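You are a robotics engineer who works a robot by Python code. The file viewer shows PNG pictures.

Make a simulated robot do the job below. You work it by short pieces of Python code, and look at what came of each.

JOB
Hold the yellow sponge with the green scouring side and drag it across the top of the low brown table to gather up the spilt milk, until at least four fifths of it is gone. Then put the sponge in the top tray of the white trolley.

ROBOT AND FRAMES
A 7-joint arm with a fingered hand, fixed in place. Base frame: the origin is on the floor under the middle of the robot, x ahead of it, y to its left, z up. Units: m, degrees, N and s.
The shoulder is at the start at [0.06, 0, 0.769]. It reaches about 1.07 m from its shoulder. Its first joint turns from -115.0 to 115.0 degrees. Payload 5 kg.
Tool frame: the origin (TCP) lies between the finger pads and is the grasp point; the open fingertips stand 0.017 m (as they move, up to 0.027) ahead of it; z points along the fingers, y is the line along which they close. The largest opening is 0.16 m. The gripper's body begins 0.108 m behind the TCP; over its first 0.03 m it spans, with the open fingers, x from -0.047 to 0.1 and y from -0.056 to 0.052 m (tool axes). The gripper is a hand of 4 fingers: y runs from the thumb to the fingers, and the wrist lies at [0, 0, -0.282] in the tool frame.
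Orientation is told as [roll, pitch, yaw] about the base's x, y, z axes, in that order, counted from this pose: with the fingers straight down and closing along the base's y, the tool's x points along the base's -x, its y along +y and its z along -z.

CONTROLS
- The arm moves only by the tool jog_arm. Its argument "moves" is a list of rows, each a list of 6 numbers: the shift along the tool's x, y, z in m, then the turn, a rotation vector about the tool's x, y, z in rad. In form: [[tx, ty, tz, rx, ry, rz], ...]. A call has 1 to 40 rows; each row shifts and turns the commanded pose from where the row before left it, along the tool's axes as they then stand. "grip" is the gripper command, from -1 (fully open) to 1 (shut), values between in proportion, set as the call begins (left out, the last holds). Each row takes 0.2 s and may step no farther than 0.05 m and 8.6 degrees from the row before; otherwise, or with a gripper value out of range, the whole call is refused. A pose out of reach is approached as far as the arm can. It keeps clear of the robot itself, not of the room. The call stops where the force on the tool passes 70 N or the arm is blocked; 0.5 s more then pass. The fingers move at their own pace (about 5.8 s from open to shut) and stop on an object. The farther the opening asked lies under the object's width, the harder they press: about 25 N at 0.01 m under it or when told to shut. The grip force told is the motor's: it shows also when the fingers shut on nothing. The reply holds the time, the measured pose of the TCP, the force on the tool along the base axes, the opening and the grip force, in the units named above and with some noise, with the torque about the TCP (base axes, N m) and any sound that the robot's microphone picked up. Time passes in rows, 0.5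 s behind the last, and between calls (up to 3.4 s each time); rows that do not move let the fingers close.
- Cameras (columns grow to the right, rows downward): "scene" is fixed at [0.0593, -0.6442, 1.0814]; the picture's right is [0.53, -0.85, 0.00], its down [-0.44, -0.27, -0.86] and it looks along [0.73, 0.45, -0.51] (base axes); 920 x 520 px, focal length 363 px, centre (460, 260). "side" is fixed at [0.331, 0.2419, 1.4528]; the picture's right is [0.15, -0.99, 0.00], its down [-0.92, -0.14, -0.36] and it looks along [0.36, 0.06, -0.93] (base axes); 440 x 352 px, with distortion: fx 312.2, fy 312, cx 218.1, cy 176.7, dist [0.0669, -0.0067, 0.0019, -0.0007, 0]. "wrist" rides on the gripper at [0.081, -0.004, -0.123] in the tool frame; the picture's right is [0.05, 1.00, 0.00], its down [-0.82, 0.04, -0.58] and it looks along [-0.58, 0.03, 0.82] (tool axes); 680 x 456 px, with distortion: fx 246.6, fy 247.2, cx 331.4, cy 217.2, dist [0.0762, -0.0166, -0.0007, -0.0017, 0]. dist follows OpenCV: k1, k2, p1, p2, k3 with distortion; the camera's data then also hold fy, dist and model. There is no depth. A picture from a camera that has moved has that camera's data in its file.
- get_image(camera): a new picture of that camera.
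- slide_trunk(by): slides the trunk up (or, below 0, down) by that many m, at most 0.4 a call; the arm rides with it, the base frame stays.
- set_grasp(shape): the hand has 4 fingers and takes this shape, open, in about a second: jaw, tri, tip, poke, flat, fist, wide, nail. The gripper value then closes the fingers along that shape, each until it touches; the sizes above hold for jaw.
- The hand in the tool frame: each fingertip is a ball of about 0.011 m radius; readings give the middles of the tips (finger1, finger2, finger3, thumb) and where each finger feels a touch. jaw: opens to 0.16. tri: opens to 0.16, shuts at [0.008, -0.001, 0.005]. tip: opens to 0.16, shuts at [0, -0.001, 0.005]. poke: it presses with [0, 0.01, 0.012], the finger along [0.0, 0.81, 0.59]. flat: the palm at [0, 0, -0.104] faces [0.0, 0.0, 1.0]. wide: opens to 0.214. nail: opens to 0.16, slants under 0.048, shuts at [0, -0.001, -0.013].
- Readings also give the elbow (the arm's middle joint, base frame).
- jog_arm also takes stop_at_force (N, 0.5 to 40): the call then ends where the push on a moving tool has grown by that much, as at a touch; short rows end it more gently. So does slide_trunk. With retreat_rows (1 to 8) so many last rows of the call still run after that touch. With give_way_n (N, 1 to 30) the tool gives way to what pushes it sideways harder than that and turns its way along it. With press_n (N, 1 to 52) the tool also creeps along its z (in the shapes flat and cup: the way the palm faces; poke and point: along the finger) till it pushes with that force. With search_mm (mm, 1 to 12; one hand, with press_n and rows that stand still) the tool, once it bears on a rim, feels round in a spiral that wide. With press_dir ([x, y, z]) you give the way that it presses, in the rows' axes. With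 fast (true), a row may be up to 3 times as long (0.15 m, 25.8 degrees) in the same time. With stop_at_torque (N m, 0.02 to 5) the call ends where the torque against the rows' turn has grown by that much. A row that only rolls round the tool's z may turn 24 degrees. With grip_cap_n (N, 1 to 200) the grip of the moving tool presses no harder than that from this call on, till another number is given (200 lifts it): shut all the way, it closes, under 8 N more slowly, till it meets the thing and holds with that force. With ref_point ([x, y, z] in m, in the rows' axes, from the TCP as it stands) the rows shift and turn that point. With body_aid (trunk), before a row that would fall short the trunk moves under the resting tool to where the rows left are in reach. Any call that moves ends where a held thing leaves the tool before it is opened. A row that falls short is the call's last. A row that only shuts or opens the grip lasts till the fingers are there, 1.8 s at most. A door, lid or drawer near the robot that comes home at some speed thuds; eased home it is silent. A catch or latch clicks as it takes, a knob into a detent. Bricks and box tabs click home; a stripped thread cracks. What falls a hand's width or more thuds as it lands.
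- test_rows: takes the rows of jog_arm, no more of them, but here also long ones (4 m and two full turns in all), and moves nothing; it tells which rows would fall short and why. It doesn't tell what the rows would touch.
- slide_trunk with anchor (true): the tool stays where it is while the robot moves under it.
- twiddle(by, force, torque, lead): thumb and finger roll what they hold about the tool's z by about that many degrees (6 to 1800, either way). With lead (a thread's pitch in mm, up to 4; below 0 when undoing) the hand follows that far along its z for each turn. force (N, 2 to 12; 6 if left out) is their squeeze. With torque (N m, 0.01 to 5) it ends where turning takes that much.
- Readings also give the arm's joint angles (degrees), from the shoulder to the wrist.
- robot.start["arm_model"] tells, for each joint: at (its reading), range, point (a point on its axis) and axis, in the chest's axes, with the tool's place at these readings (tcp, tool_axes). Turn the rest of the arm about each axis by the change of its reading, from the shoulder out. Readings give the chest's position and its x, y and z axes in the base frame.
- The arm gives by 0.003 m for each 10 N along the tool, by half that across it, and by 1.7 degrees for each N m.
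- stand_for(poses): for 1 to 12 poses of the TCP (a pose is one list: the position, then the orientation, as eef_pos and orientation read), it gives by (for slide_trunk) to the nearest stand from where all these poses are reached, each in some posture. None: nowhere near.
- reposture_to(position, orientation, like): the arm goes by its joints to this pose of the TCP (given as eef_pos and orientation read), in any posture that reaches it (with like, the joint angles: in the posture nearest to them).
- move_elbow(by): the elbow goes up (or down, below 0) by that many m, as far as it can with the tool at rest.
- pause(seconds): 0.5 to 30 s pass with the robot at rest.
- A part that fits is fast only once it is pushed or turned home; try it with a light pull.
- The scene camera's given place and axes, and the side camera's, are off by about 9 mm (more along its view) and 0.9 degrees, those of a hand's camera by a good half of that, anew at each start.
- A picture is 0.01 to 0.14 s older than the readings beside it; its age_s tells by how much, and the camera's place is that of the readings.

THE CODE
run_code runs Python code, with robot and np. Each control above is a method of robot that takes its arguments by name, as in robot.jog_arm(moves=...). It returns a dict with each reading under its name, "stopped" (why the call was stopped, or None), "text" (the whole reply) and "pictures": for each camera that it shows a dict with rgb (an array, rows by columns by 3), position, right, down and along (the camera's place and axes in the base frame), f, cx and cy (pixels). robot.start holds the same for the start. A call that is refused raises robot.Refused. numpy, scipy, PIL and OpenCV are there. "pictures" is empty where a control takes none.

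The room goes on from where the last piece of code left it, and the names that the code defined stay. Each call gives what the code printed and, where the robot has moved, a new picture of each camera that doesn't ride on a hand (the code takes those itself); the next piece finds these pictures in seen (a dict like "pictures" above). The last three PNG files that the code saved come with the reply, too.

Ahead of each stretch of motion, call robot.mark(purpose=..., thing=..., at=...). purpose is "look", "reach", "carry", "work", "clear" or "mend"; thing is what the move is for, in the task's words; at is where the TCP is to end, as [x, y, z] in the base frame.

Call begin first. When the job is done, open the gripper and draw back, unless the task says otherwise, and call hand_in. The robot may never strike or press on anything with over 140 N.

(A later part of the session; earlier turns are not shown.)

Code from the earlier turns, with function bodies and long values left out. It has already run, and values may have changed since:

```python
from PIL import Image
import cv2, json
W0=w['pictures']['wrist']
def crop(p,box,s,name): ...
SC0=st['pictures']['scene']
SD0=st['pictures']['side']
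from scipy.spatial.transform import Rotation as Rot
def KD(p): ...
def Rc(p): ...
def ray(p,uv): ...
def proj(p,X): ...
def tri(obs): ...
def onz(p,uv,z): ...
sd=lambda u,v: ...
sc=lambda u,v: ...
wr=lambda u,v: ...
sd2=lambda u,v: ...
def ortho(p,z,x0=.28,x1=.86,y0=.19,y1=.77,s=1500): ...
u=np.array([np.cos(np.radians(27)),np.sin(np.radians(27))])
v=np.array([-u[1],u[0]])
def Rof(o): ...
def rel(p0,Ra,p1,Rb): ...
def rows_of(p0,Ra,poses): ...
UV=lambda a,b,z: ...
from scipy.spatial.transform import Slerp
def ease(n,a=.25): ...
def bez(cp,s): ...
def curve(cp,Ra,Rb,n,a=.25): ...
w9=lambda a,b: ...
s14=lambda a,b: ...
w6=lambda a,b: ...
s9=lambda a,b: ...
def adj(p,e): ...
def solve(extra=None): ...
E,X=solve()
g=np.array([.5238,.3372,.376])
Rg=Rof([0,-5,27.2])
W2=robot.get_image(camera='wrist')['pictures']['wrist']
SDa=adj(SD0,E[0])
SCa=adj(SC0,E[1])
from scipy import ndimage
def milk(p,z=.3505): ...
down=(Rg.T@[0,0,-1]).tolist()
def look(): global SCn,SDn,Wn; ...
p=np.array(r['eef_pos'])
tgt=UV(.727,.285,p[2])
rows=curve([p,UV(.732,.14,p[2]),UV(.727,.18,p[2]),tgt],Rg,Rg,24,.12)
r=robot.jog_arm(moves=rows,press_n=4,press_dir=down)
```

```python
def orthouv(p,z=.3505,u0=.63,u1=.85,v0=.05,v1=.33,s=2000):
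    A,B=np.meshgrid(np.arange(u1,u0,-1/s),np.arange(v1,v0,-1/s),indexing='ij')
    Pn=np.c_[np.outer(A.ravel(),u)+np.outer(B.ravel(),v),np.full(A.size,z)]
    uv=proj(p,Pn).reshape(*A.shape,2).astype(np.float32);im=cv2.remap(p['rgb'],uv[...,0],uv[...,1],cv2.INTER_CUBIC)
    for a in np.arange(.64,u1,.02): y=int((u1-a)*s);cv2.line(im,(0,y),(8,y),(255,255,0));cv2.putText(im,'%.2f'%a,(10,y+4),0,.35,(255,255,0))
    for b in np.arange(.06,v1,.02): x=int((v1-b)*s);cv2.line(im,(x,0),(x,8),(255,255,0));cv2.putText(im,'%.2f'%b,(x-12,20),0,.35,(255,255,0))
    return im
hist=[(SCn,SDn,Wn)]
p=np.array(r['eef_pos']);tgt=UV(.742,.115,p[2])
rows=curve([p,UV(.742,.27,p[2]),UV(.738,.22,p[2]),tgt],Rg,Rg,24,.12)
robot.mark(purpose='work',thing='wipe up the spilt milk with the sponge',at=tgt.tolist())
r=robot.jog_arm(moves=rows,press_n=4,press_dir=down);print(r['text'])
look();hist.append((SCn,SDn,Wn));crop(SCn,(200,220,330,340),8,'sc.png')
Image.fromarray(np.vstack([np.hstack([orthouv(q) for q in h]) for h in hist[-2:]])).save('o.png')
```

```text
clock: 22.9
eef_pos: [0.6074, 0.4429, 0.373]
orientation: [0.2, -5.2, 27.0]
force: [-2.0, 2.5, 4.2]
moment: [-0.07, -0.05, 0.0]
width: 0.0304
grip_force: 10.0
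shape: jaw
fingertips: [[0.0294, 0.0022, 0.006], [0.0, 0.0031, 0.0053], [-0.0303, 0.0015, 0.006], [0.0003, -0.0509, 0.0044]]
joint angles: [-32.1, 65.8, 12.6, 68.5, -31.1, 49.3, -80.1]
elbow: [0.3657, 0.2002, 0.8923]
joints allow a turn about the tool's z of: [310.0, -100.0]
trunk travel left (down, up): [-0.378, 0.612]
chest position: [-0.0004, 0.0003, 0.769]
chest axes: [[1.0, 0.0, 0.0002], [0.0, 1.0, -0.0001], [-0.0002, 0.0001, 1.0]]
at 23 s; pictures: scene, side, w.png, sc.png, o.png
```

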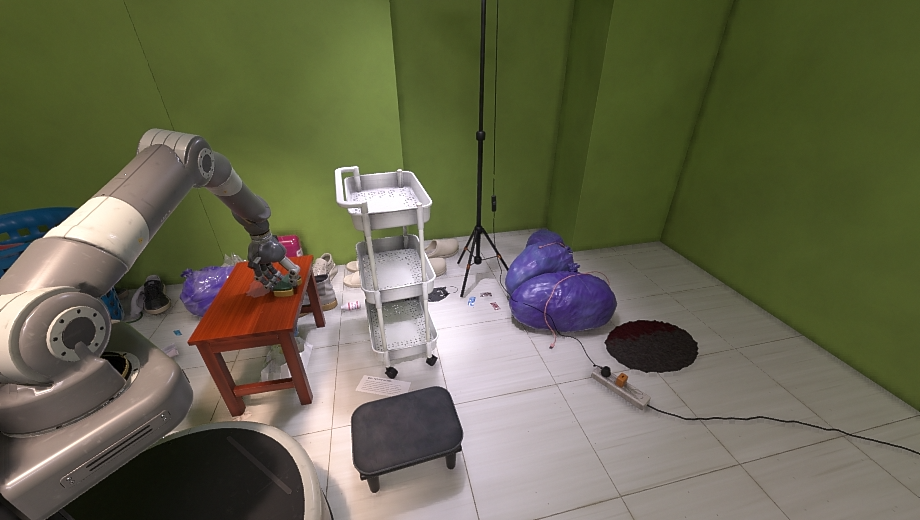

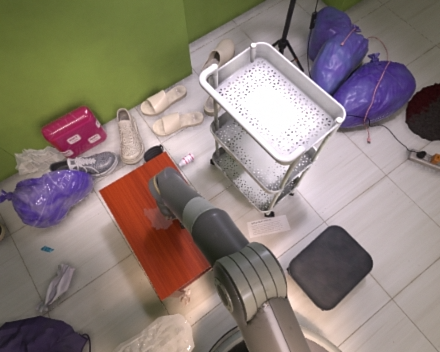

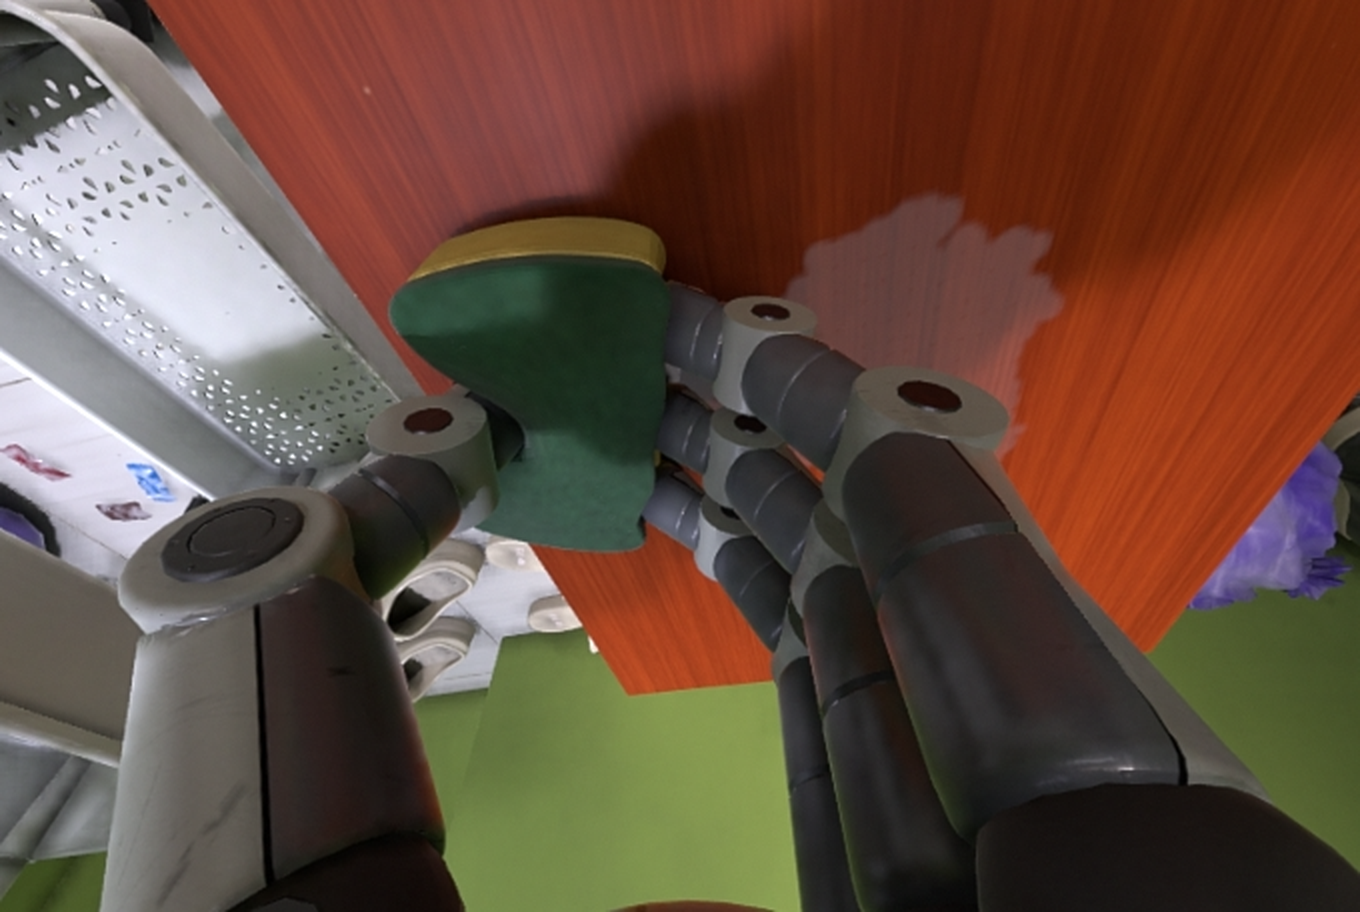

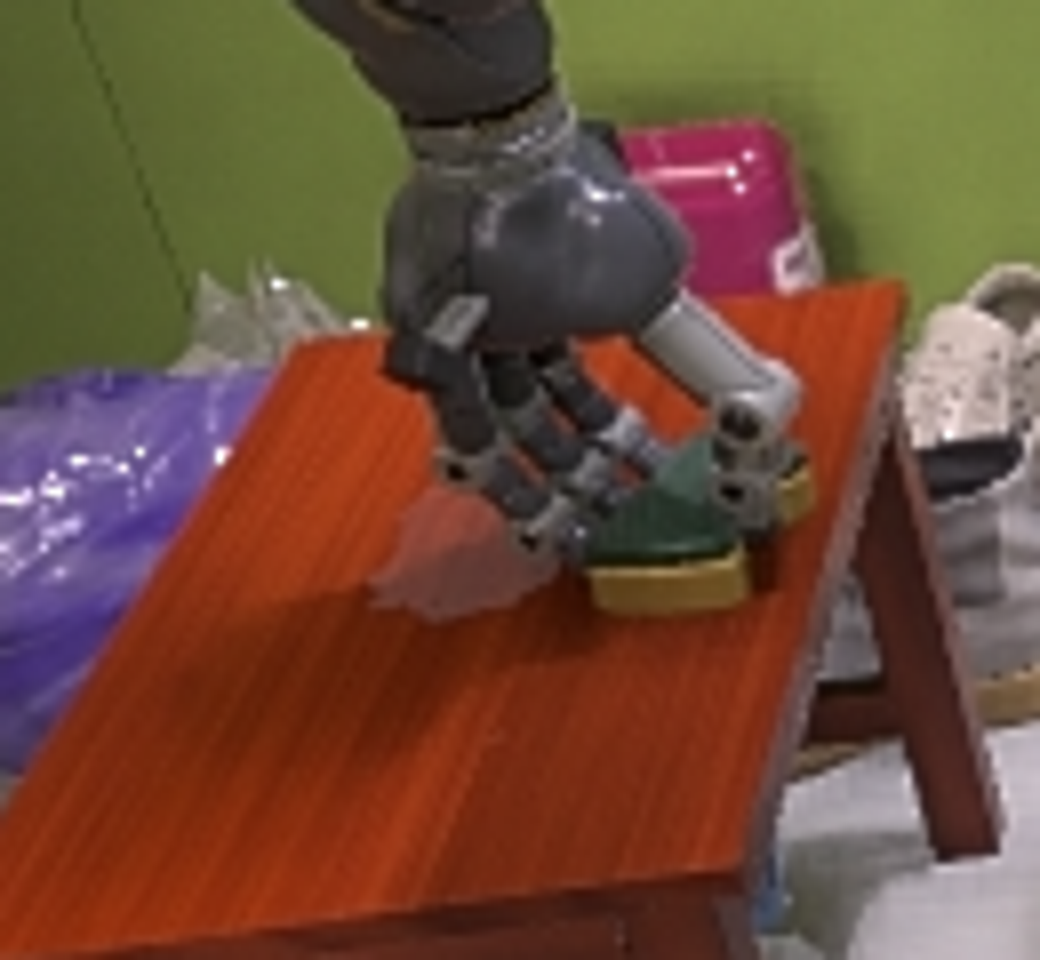

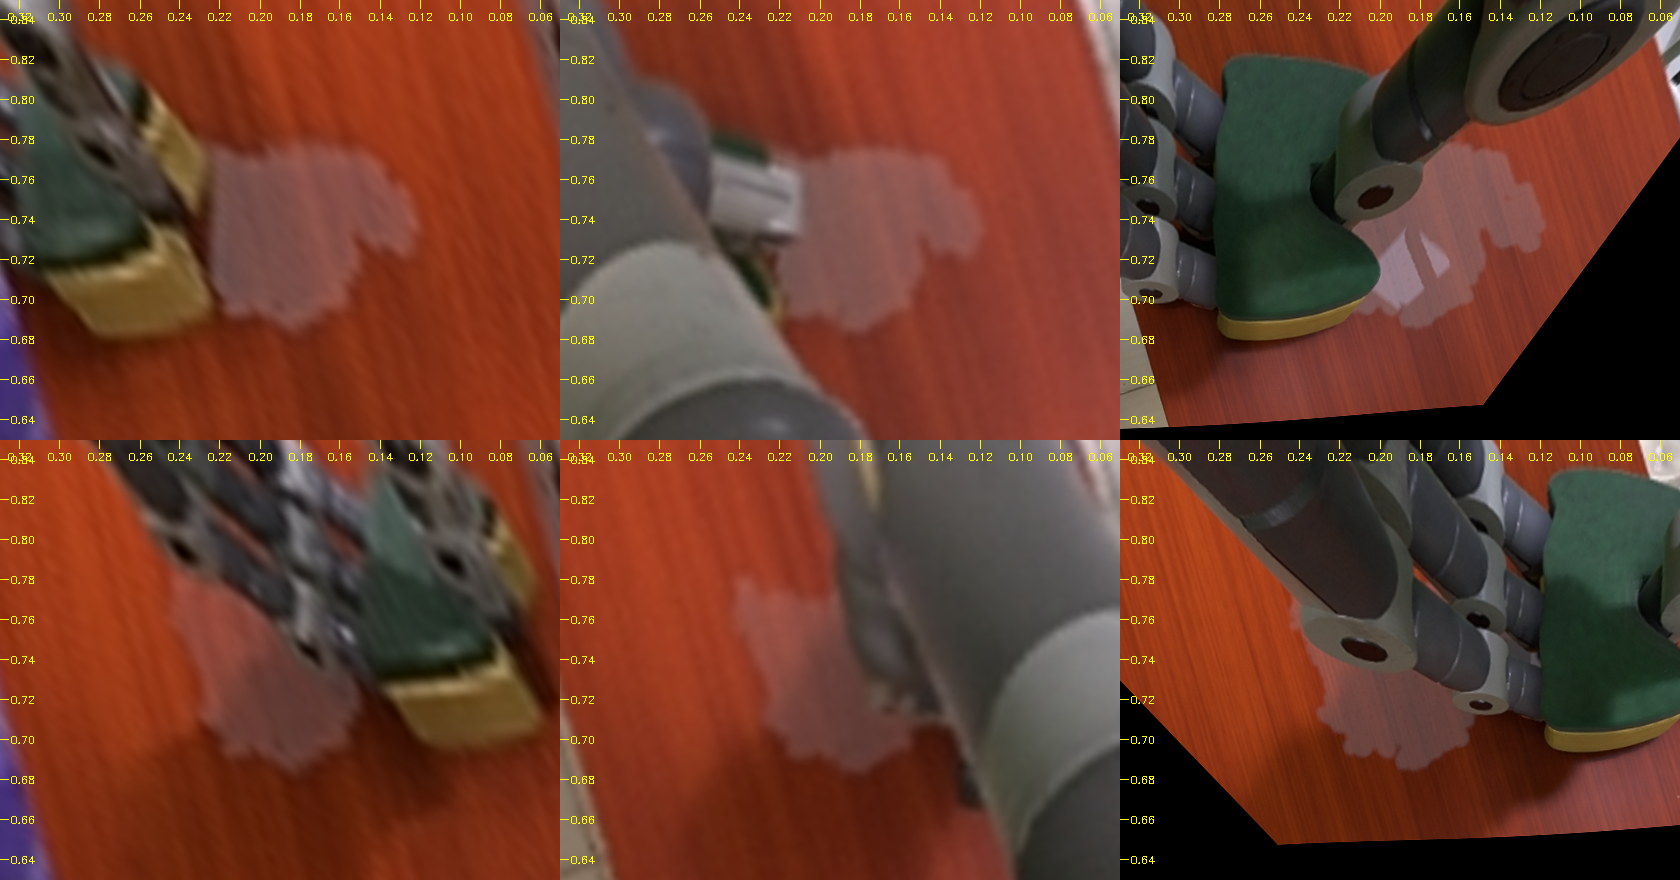

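```python
def samp(p,a,b,h=.008):
    A,B=np.meshgrid(np.linspace(a-h,a+h,9),np.linspace(b-h,b+h,9));Pn=np.c_[np.outer(A.ravel(),u)+np.outer(B.ravel(),v),np.full(A.size,.3505)]
    uv=proj(p,Pn).reshape(9,9,2).astype(np.float32);return cv2.remap(p['rgb'].astype(np.float32),uv[...,0],uv[...,1],cv2.INTER_LINEAR).mean((0,1)).round()
for i,nm in ((0,'scene'),(1,'side')):
    for a,b in [(.755,.203),(.735,.2),(.712,.195),(.705,.18),(.665,.17)]:
        print(nm,a,b,[samp(h[i],a,b,.005).tolist() for h in [(SCa,SDa)]+hist])
```

```text
scene 0.755 0.203 [[160.0, 151.0, 163.0], [118.0, 77.0, 72.0], [129.0, 68.0, 57.0]]
scene 0.735 0.2 [[161.0, 152.0, 163.0], [116.0, 76.0, 71.0], [107.0, 58.0, 50.0]]
scene 0.712 0.195 [[158.0, 148.0, 160.0], [120.0, 78.0, 71.0], [100.0, 59.0, 51.0]]
scene 0.705 0.18 [[163.0, 151.0, 162.0], [124.0, 77.0, 71.0], [96.0, 58.0, 51.0]]
scene 0.665 0.17 [[121.0, 42.0, 17.0], [114.0, 40.0, 17.0], [88.0, 28.0, 7.0]]
side 0.755 0.203 [[183.0, 168.0, 177.0], [126.0, 90.0, 86.0], [132.0, 73.0, 64.0]]
side 0.735 0.2 [[182.0, 167.0, 176.0], [125.0, 86.0, 81.0], [109.0, 64.0, 57.0]]
side 0.712 0.195 [[175.0, 160.0, 169.0], [128.0, 83.0, 79.0], [103.0, 61.0, 55.0]]
side 0.705 0.18 [[173.0, 159.0, 169.0], [129.0, 83.0, 78.0], [97.0, 59.0, 53.0]]
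side 0.665 0.17 [[124.0, 51.0, 38.0], [118.0, 48.0, 36.0], [84.0, 27.0, 12.0]]
at 23 s; pictures: none, as the robot has not moved
```

```python
p=np.array(r['eef_pos']);tgt=UV(.727,.285,p[2])
rows=curve([p,UV(.724,.13,p[2]),UV(.722,.18,p[2]),tgt],Rg,Rg,30,.1)
robot.mark(purpose='work',thing='wipe up the spilt milk with the sponge',at=tgt.tolist())
r=robot.jog_arm(moves=rows,press_n=5,press_dir=down);print(r['text'])
look();hist.append((SCn,SDn,Wn))
Image.fromarray(np.vstack([np.hstack([orthouv(q) for q in h]) for h in (hist[0],hist[-1])])).save('o.png')
for i,nm in ((0,'scene'),(1,'side'),(2,'wrist')):
    for a,b in [(.755,.17),(.735,.17),(.745,.14),(.70,.175),(.665,.17)]:
        print(nm,a,b,[samp(h[i],a,b,.005).tolist() for h in (hist[0],hist[-1])])
```

```text
clock: 29.4
eef_pos: [0.5215, 0.5803, 0.3722]
orientation: [-0.2, -5.2, 27.0]
force: [1.6, -3.4, 4.4]
moment: [-0.23, -0.13, 0.0]
width: 0.0313
grip_force: 9.8
shape: jaw
fingertips: [[0.0294, 0.0022, 0.006], [-0.0002, 0.0026, 0.0059], [-0.0299, 0.0019, 0.0052], [-0.0008, -0.0523, 0.0037]]
joint angles: [-47.2, 71.9, 11.4, 54.9, -32.8, 58.3, -71.5]
elbow: [0.3116, 0.2852, 0.8528]
joints allow a turn about the tool's z of: [280.0, -110.0]
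trunk travel left (down, up): [-0.378, 0.612]
chest position: [-0.0004, 0.0002, 0.769]
chest axes: [[1.0, -0.0001, 0.0001], [0.0001, 1.0, 0.0], [-0.0001, 0.0, 1.0]]
scene 0.755 0.17 [[135.0, 78.0, 71.0], [129.0, 56.0, 38.0]]
scene 0.735 0.17 [[137.0, 81.0, 72.0], [133.0, 59.0, 40.0]]
scene 0.745 0.14 [[135.0, 77.0, 69.0], [132.0, 56.0, 37.0]]
scene 0.7 0.175 [[129.0, 77.0, 69.0], [120.0, 53.0, 36.0]]
scene 0.665 0.17 [[114.0, 40.0, 17.0], [114.0, 41.0, 16.0]]
side 0.755 0.17 [[142.0, 89.0, 81.0], [133.0, 63.0, 51.0]]
side 0.735 0.17 [[142.0, 88.0, 81.0], [136.0, 65.0, 53.0]]
side 0.745 0.14 [[140.0, 85.0, 79.0], [134.0, 63.0, 52.0]]
side 0.7 0.175 [[131.0, 83.0, 78.0], [120.0, 58.0, 49.0]]
side 0.665 0.17 [[118.0, 48.0, 36.0], [117.0, 48.0, 35.0]]
wrist 0.755 0.17 [[138.0, 91.0, 86.0], [119.0, 60.0, 50.0]]
wrist 0.735 0.17 [[139.0, 91.0, 87.0], [123.0, 62.0, 53.0]]
wrist 0.745 0.14 [[134.0, 87.0, 83.0], [117.0, 58.0, 49.0]]
wrist 0.7 0.175 [[126.0, 87.0, 85.0], [107.0, 57.0, 53.0]]
wrist 0.665 0.17 [[112.0, 49.0, 39.0], [103.0, 45.0, 35.0]]
at 29 s; pictures: scene, side, w.png, o.png
```

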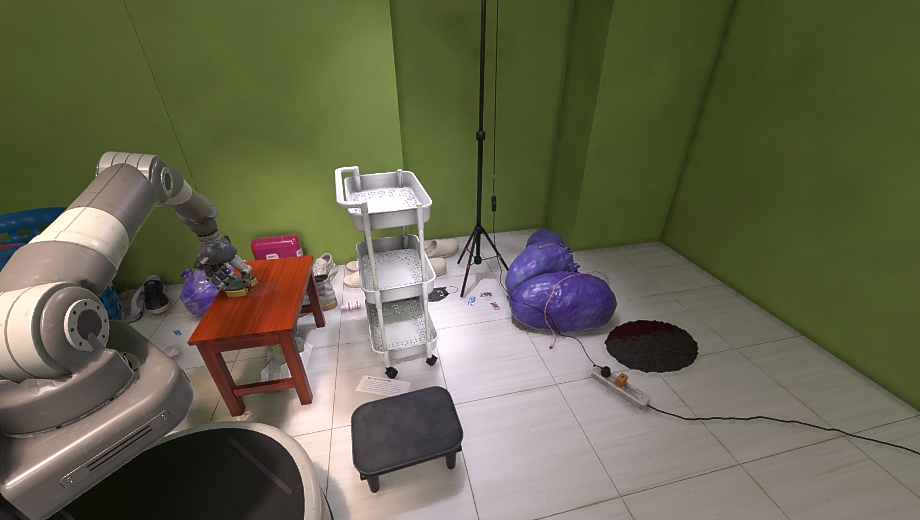

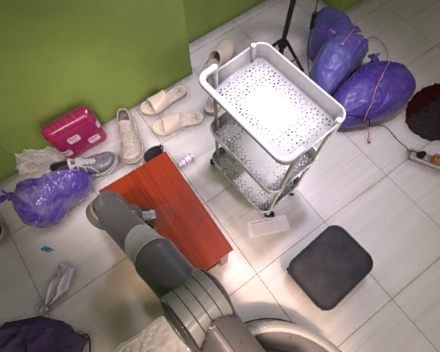

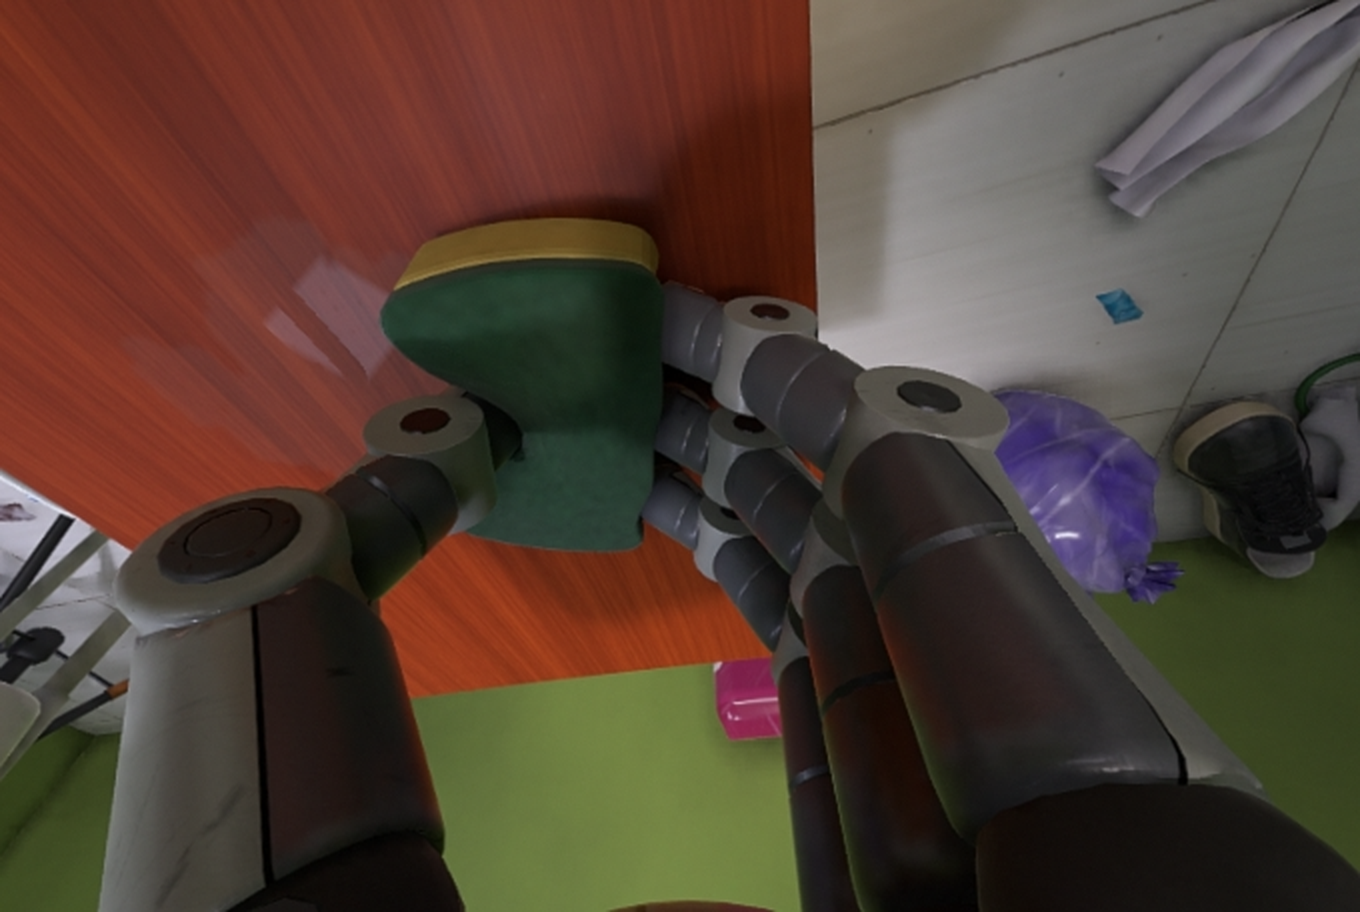

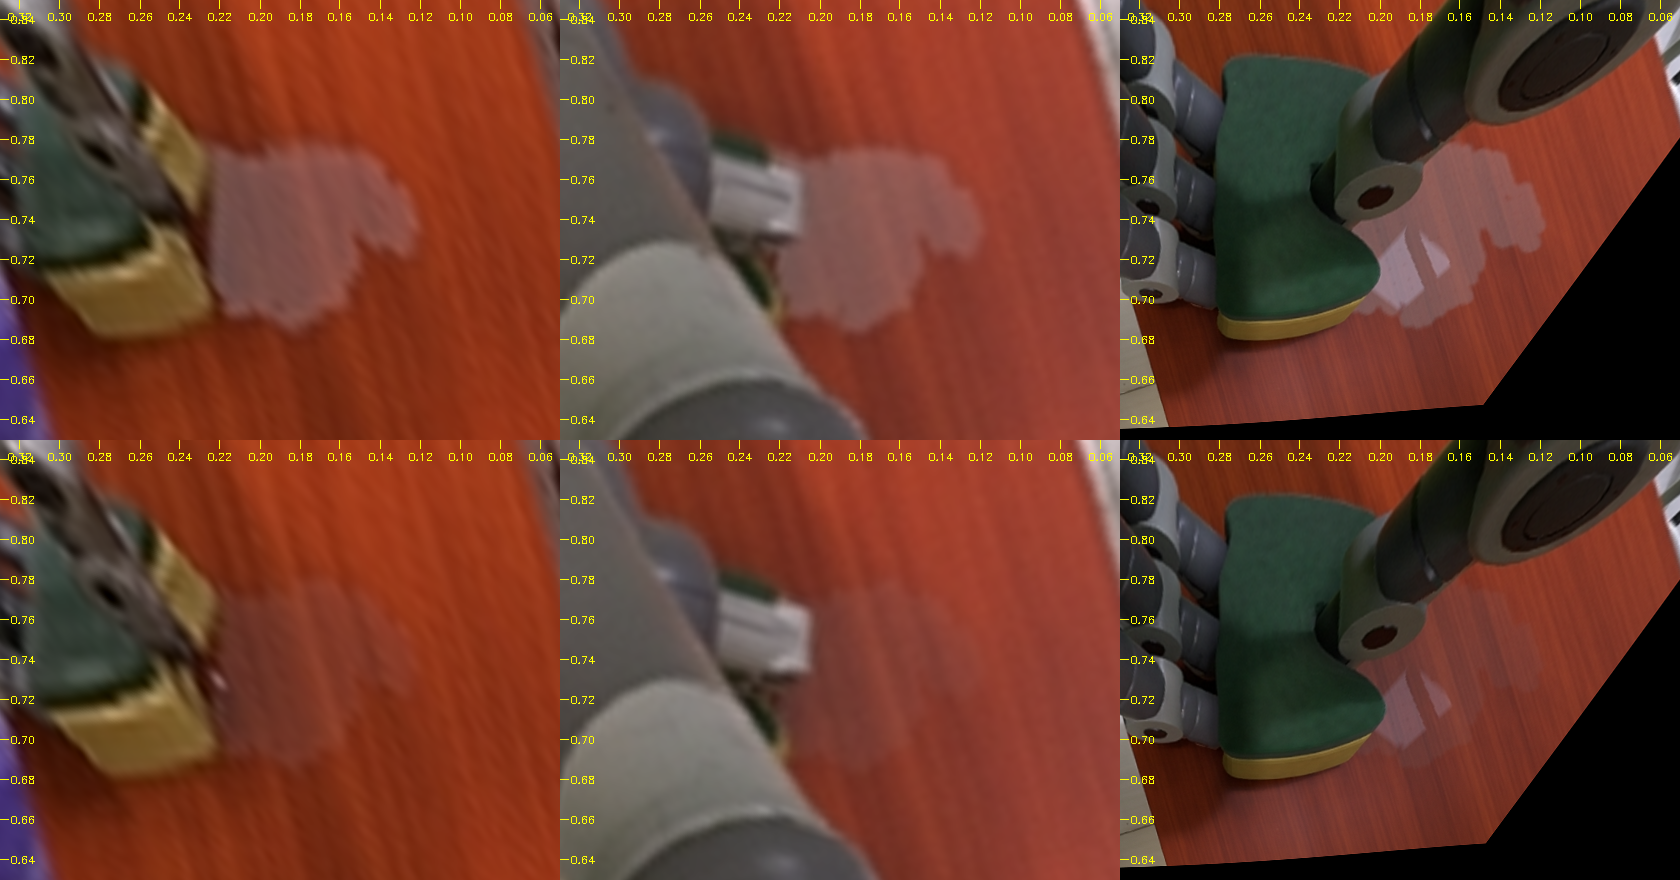

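```python
p=np.array(r['eef_pos']);tgt=UV(.733,.125,p[2])
rows=curve([p,UV(.736,.27,p[2]),UV(.735,.22,p[2]),tgt],Rg,Rg,22,.12)
robot.mark(purpose='work',thing='wipe up the spilt milk with the sponge',at=tgt.tolist())
r=robot.jog_arm(moves=rows,press_n=4.5,press_dir=down);print(r['text'])
look();hist.append((SCn,SDn,Wn))
Image.fromarray(np.vstack([np.hstack([orthouv(q) for q in h]) for h in (hist[1],hist[-1])])).save('o.png')
# tray frame
ta=X['farR']-X['nearR']+X['hFar']-X['hNear'];ta[2]=0;ta/=np.linalg.norm(ta);tb=np.array([-ta[1],ta[0],0]);tc=(X['farR']+X['nearR']+X['hFar']+X['hNear'])/4;tc[2]=0
print(tc,np.degrees(np.arctan2(ta[1],ta[0])))
TF=lambda P_:np.stack([(P_-tc)@ta,(P_-tc)@tb,P_[...,2]],-1)
for k in('farR','nearR','hFar','hNear','foot'):print(k,TF(X[k]))
def onplane(p,uv,n,d):
    o,dd=ray(p,uv);return o+dd*(d-(o-tc)@n)/(dd@n)
print('near rim',TF(onplane(SCa,s9(600,503),ta,-.18)),'near bottom',TF(onplane(SCa,s9(600,652),ta,-.172)),'far rim',TF(onplane(SCa,s9(480,165),ta,.18)),'far floor',TF(onplane(SCa,s9(480,308),ta,.168)))
print('handle',TF(onz(SDa,sd2(280,490),.70)),'right rim',TF(onz(SDa,sd2(600,262),.67)),'left rim',TF(onz(SCa,s9(195,320),.67)))
```

```text
clock: 34.1
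eef_pos: [0.5927, 0.4493, 0.3729]
orientation: [0.3, -5.3, 27.1]
force: [-0.6, 3.2, 4.7]
moment: [-0.05, -0.04, 0.0]
width: 0.0306
grip_force: 10.7
shape: jaw
fingertips: [[0.0294, 0.0022, 0.006], [0.0005, 0.0036, 0.0063], [-0.03, 0.002, 0.0065], [-0.0006, -0.051, 0.0046]]
joint angles: [-33.0, 64.8, 12.7, 70.9, -31.3, 47.8, -77.8]
elbow: [0.3622, 0.2127, 0.9005]
joints allow a turn about the tool's z of: [310.0, -100.0]
trunk travel left (down, up): [-0.378, 0.612]
chest position: [-0.0004, 0.0003, 0.769]
chest axes: [[1.0, 0.0001, 0.0002], [-0.0001, 1.0, 0.0], [-0.0002, 0.0, 1.0]]
[0.9031 0.1771 0.    ] 49.36876547647307
farR [ 0.1769 -0.0778  0.6808]
nearR [-0.177  -0.0779  0.6811]
hFar [0.177  0.0778 0.7064]
hNear [-0.1769  0.0779  0.7048]
foot [ 0.1708 -0.0754  0.6141]
near rim [-0.18    0.0051  0.67  ] near bottom [-0.172   0.0096  0.6137] far rim [0.18   0.0016 0.6746] far floor [0.168  0.0097 0.6179]
handle [-0.0134  0.1445  0.7   ] right rim [-0.0091 -0.1192  0.67  ] left rim [0.0386 0.1226 0.67  ]
at 34 s; pictures: scene, side, w.png, o.png
```

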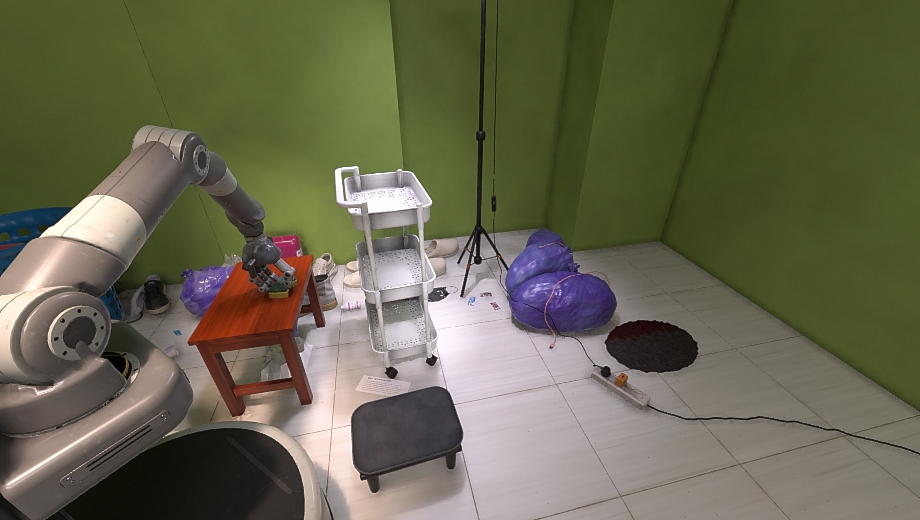

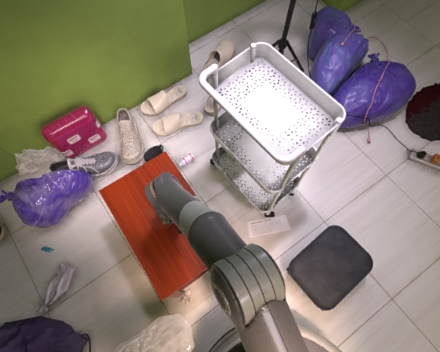

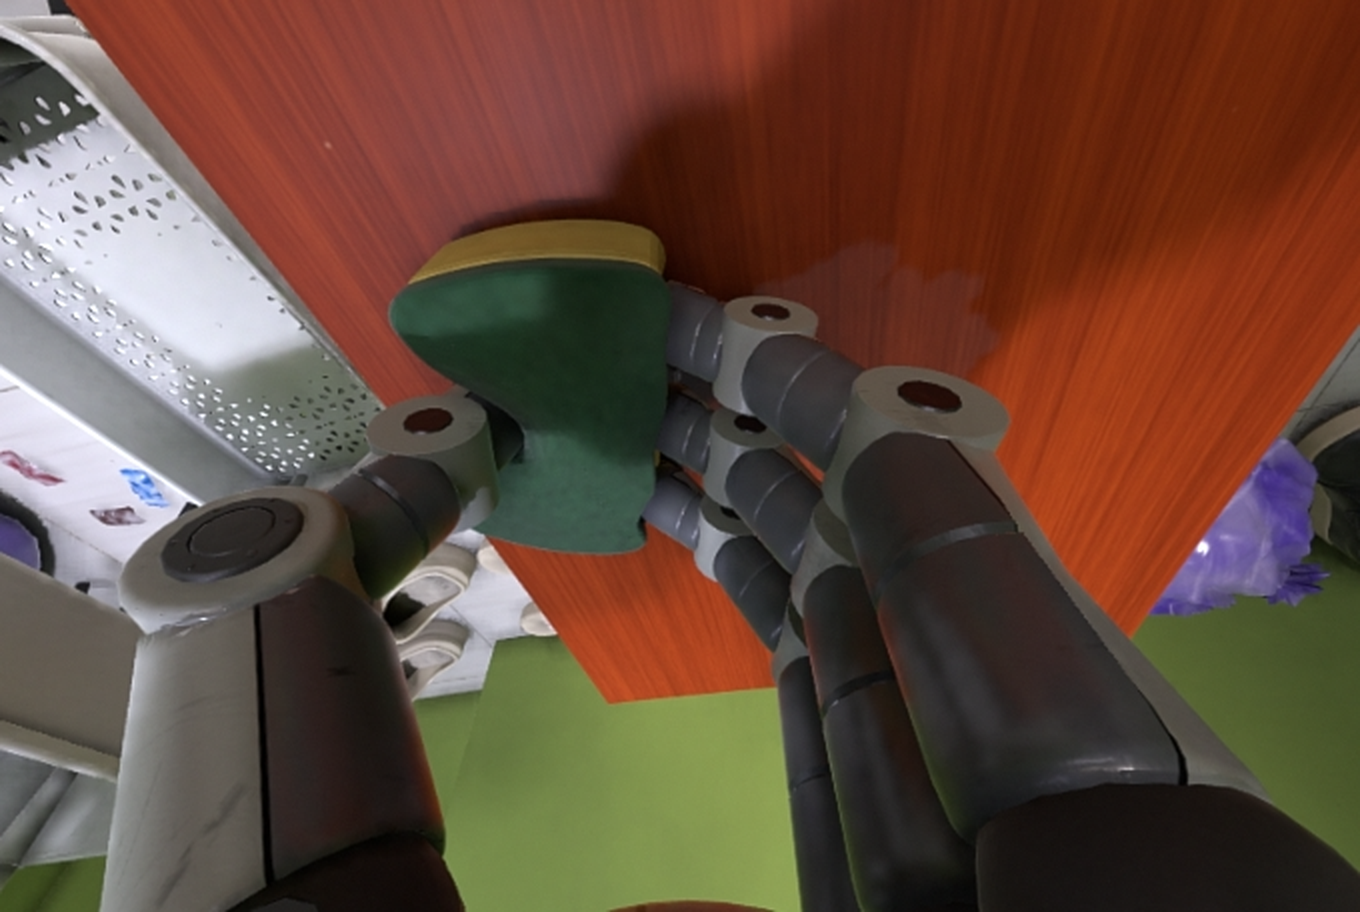

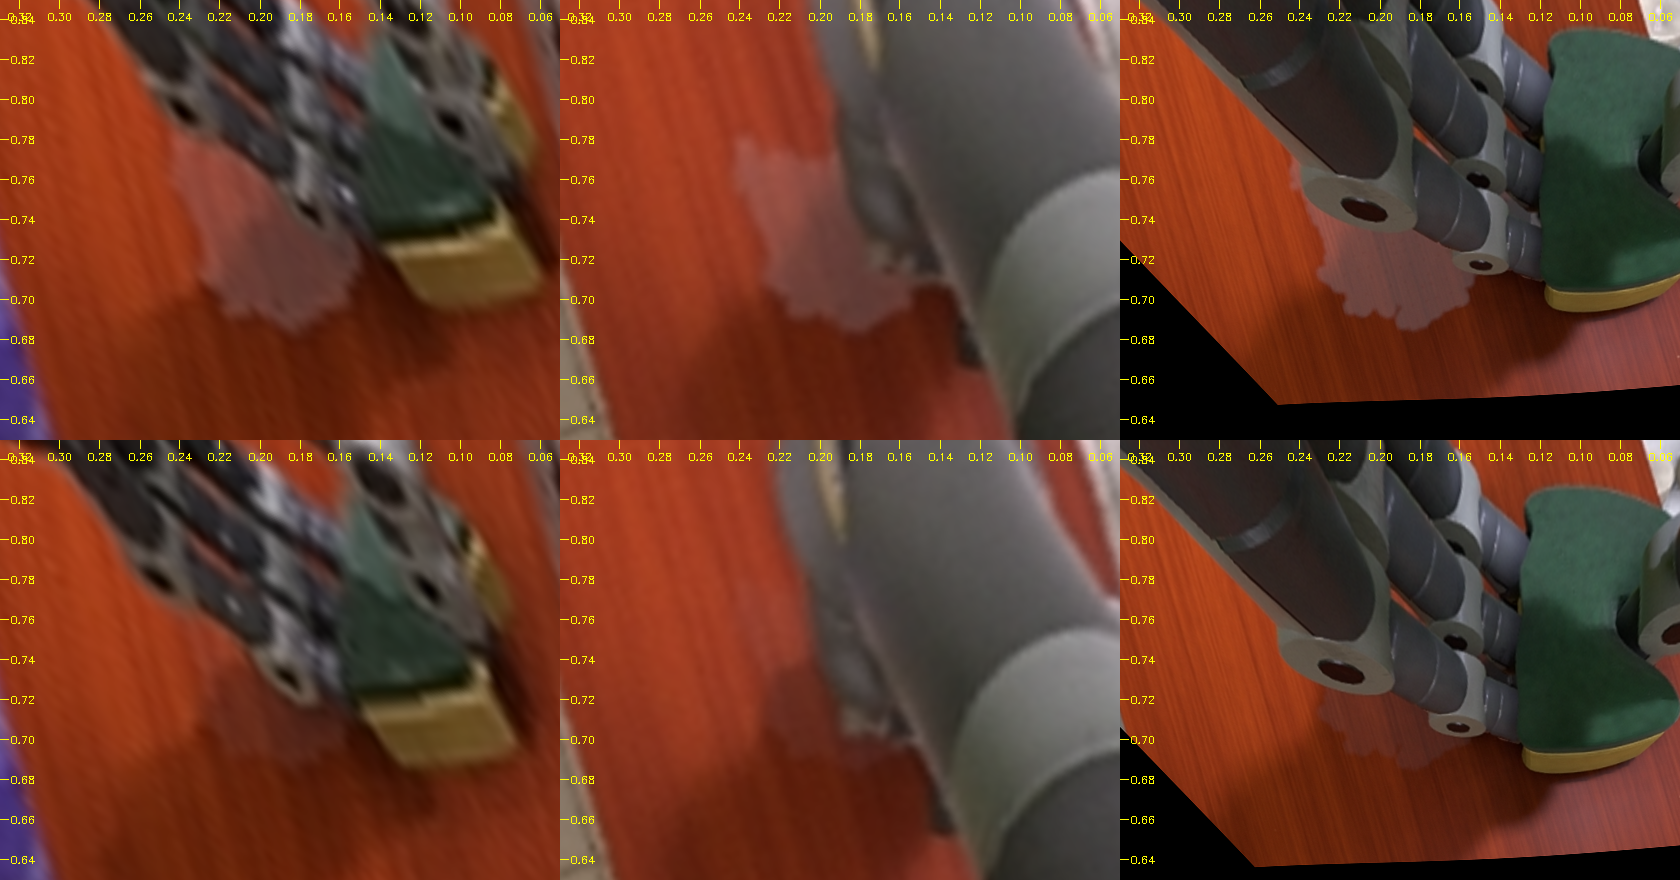

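```python
p=np.array(r['eef_pos'])
robot.mark(purpose='carry',thing='sponge to the top tray of the white trolley',at=(p+[0,0,.2]).tolist())
r=robot.slide_trunk(by=.2);print(r['text'])
look();hist.append((SCn,SDn,Wn));crop(SCn,(180,220,330,360),7,'sc.png')
Image.fromarray(np.hstack([orthouv(q) for q in hist[-1]])).save('o.png')
```

```text
clock: 37.3
eef_pos: [0.5934, 0.447, 0.5705]
orientation: [0.2, -5.3, 27.0]
force: [0.2, -0.1, -0.8]
moment: [0.01, -0.01, 0.01]
width: 0.0306
grip_force: 9.9
shape: jaw
fingertips: [[0.0294, 0.0022, 0.006], [-0.0008, 0.0022, 0.0067], [-0.03, 0.002, 0.0065], [-0.0006, -0.051, 0.0046]]
joint angles: [-32.8, 65.0, 12.7, 70.7, -31.2, 47.8, -77.9]
elbow: [0.364, 0.2012, 1.0977]
trunk travel left (down, up): [-0.578, 0.412]
chest position: [-0.0, 0.0003, 0.968]
chest axes: [[1.0, 0.0, 0.0], [0.0, 1.0, -0.0002], [0.0, 0.0002, 1.0]]
at 37 s; pictures: scene, side, w.png, sc.png, o.png
```

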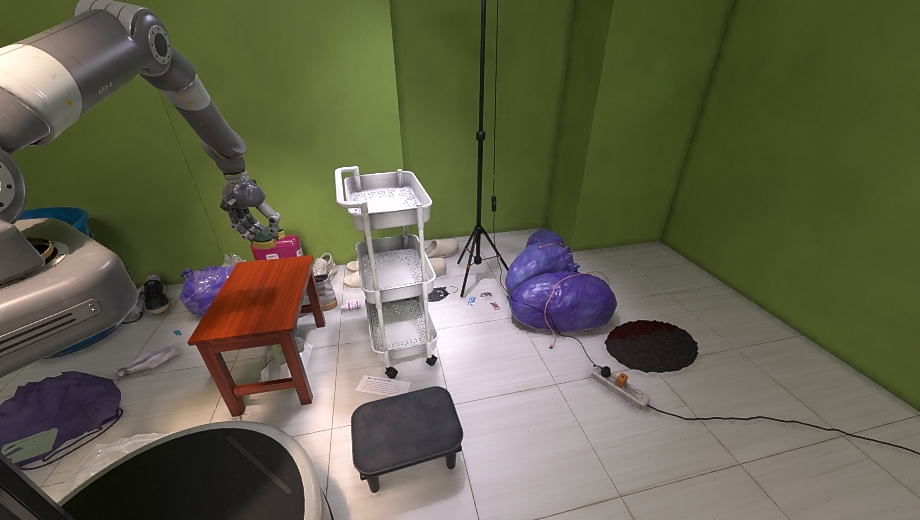

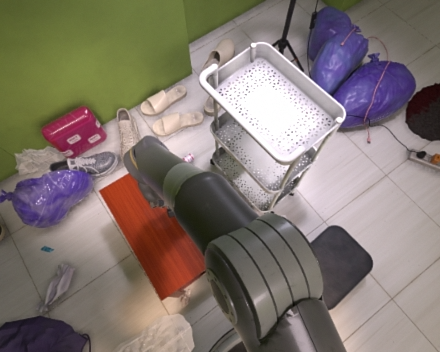

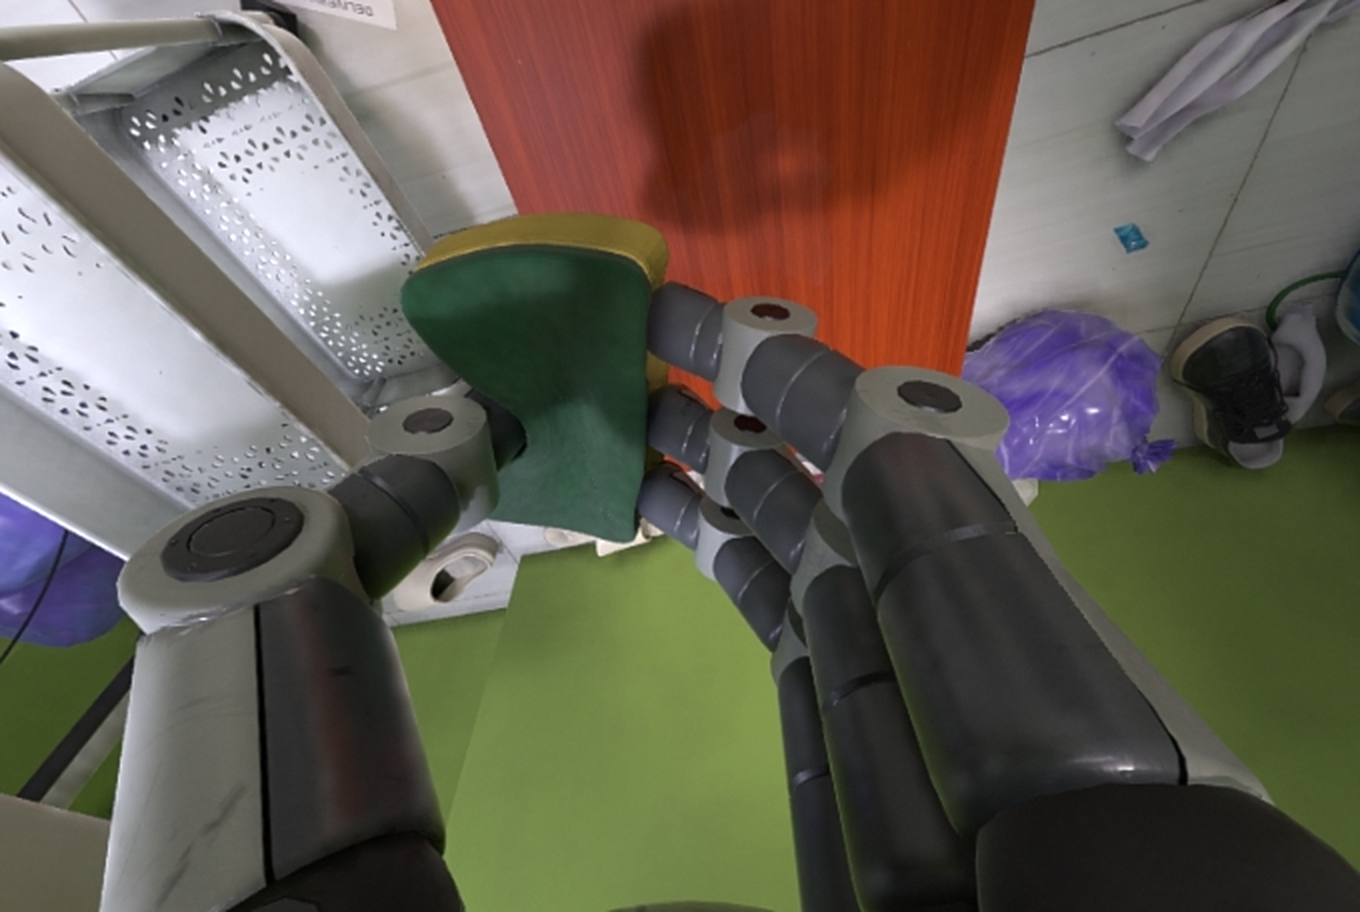

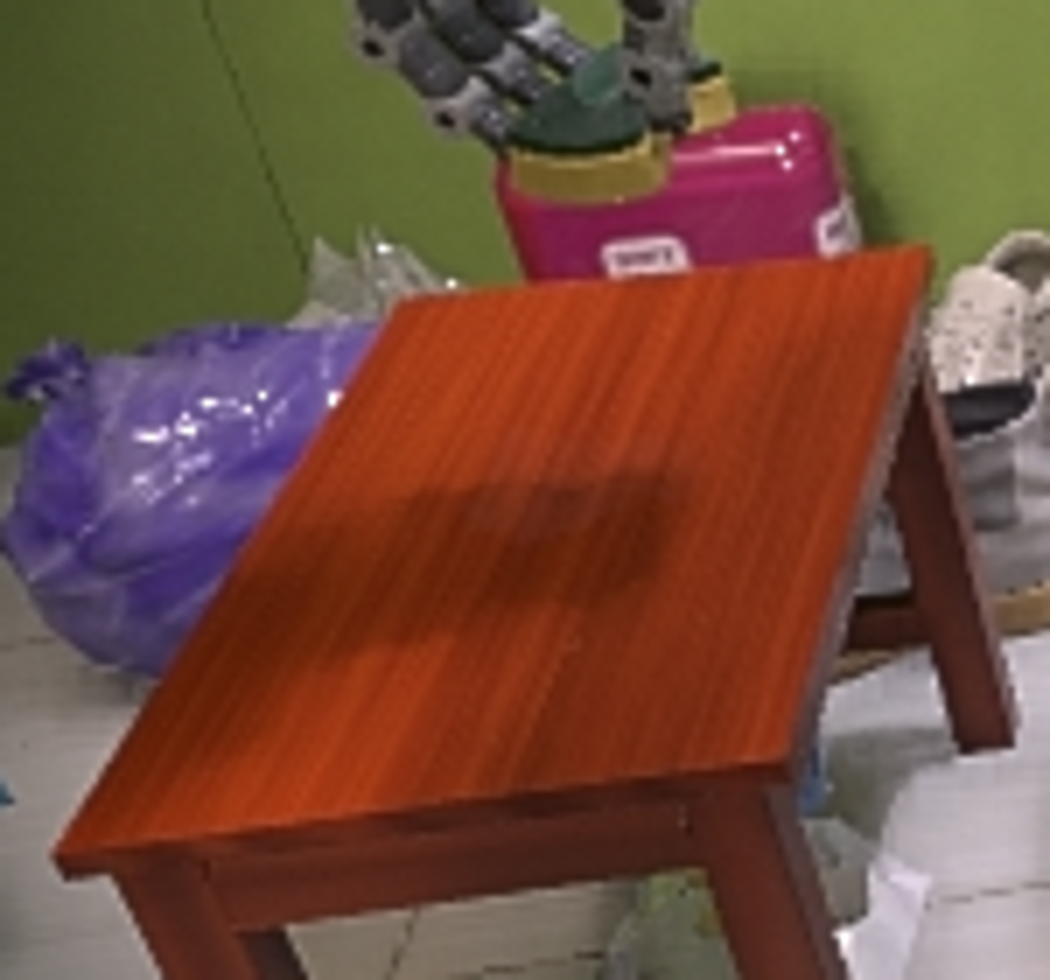

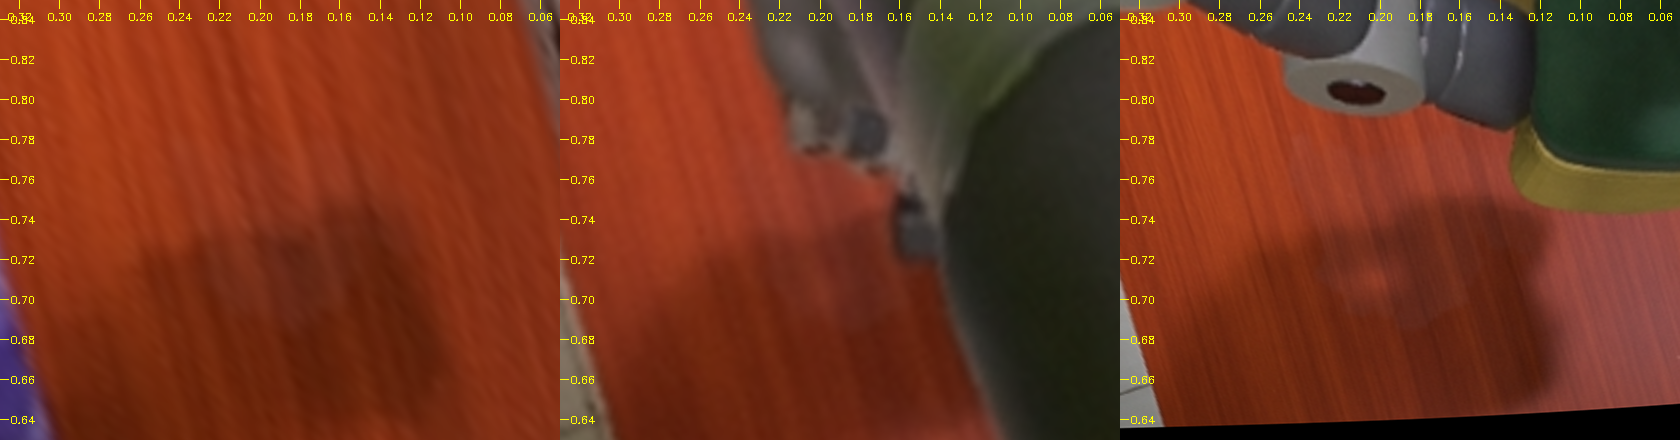

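```python
p=np.array(r['eef_pos']);Ra=Rof(r['orientation']);Rp=Rof([0,-9,22])
place=tc+ta*-.08+tb*.003;place[2]=.638
above=place+[0,0,.055]
cp=[p,p+[-.01,-.03,.22],[.80,.15,.93],above]
s=np.linspace(0,1,60);Ps=bez(cp,s);Rs=Slerp([0,1],Rot.from_matrix([Ra,Rp]))(s).as_matrix()
L=lambda a,b:np.linspace(a,b,30)
ob=np.vstack([L([-.177,.145,.7],[.177,.145,.7]),L([-.177,.145,.7],[-.177,.078,.7]),L([-.177,.12,.665],[-.177,-.12,.665]),L([-.177,-.12,.665],[.177,-.12,.665]),L([-.177,.12,.665],[.177,.12,.665])])
ob=tc+ob[:,:1]*ta+ob[:,1:2]*tb+ob[:,2:]*[0,0,1]
def clr(P_,R):
    q=(ob-P_)@R;d=[]
    for lo,hi in [([-.05,-.08,-.11],[.05,.075,.03]),([-.06,-.09,-.3],[.11,.08,-.1])]:
        d.append(np.linalg.norm(np.maximum(0,np.maximum(lo-q,q-hi)),axis=1).min())
    return min(d)
c=np.array([clr(a,b) for a,b in zip(Ps,Rs)]);print(c[::4],c.min(),clr(place,Rp),Ps[:,2].max())
rows=curve(cp,Ra,Rp,19,.22);t=robot.test_rows(moves=rows+rows_of(above,Rp,[(place-[0,0,.01],Rp)]))['text'];print(max(np.linalg.norm(x[:3]) for x in rows),t)
if c.min()>.02 and t.startswith('every'):
    robot.mark(purpose='carry',thing='sponge to the top tray of the white trolley',at=place.tolist())
    r=robot.jog_arm(moves=rows);print(r['text'])
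    look();crop(SCn,(310,110,460,250),7,'sc.png')
```

```text
[0.1637 0.158  0.1545 0.1351 0.1094 0.0836 0.0675 0.0682 0.0719 0.0784
 0.0794 0.0708 0.0513 0.034  0.0284] 0.019048825067377893 0.011700862623636643 0.8163834039113402
0.04089848187165527 every row is in reach
fingertips at the last pose, as now bent (base frame): [[0.823, 0.11, 0.617], [0.85, 0.121, 0.621], [0.878, 0.132, 0.626], [0.87, 0.072, 0.624]]
at 37 s; pictures: scene, side
```

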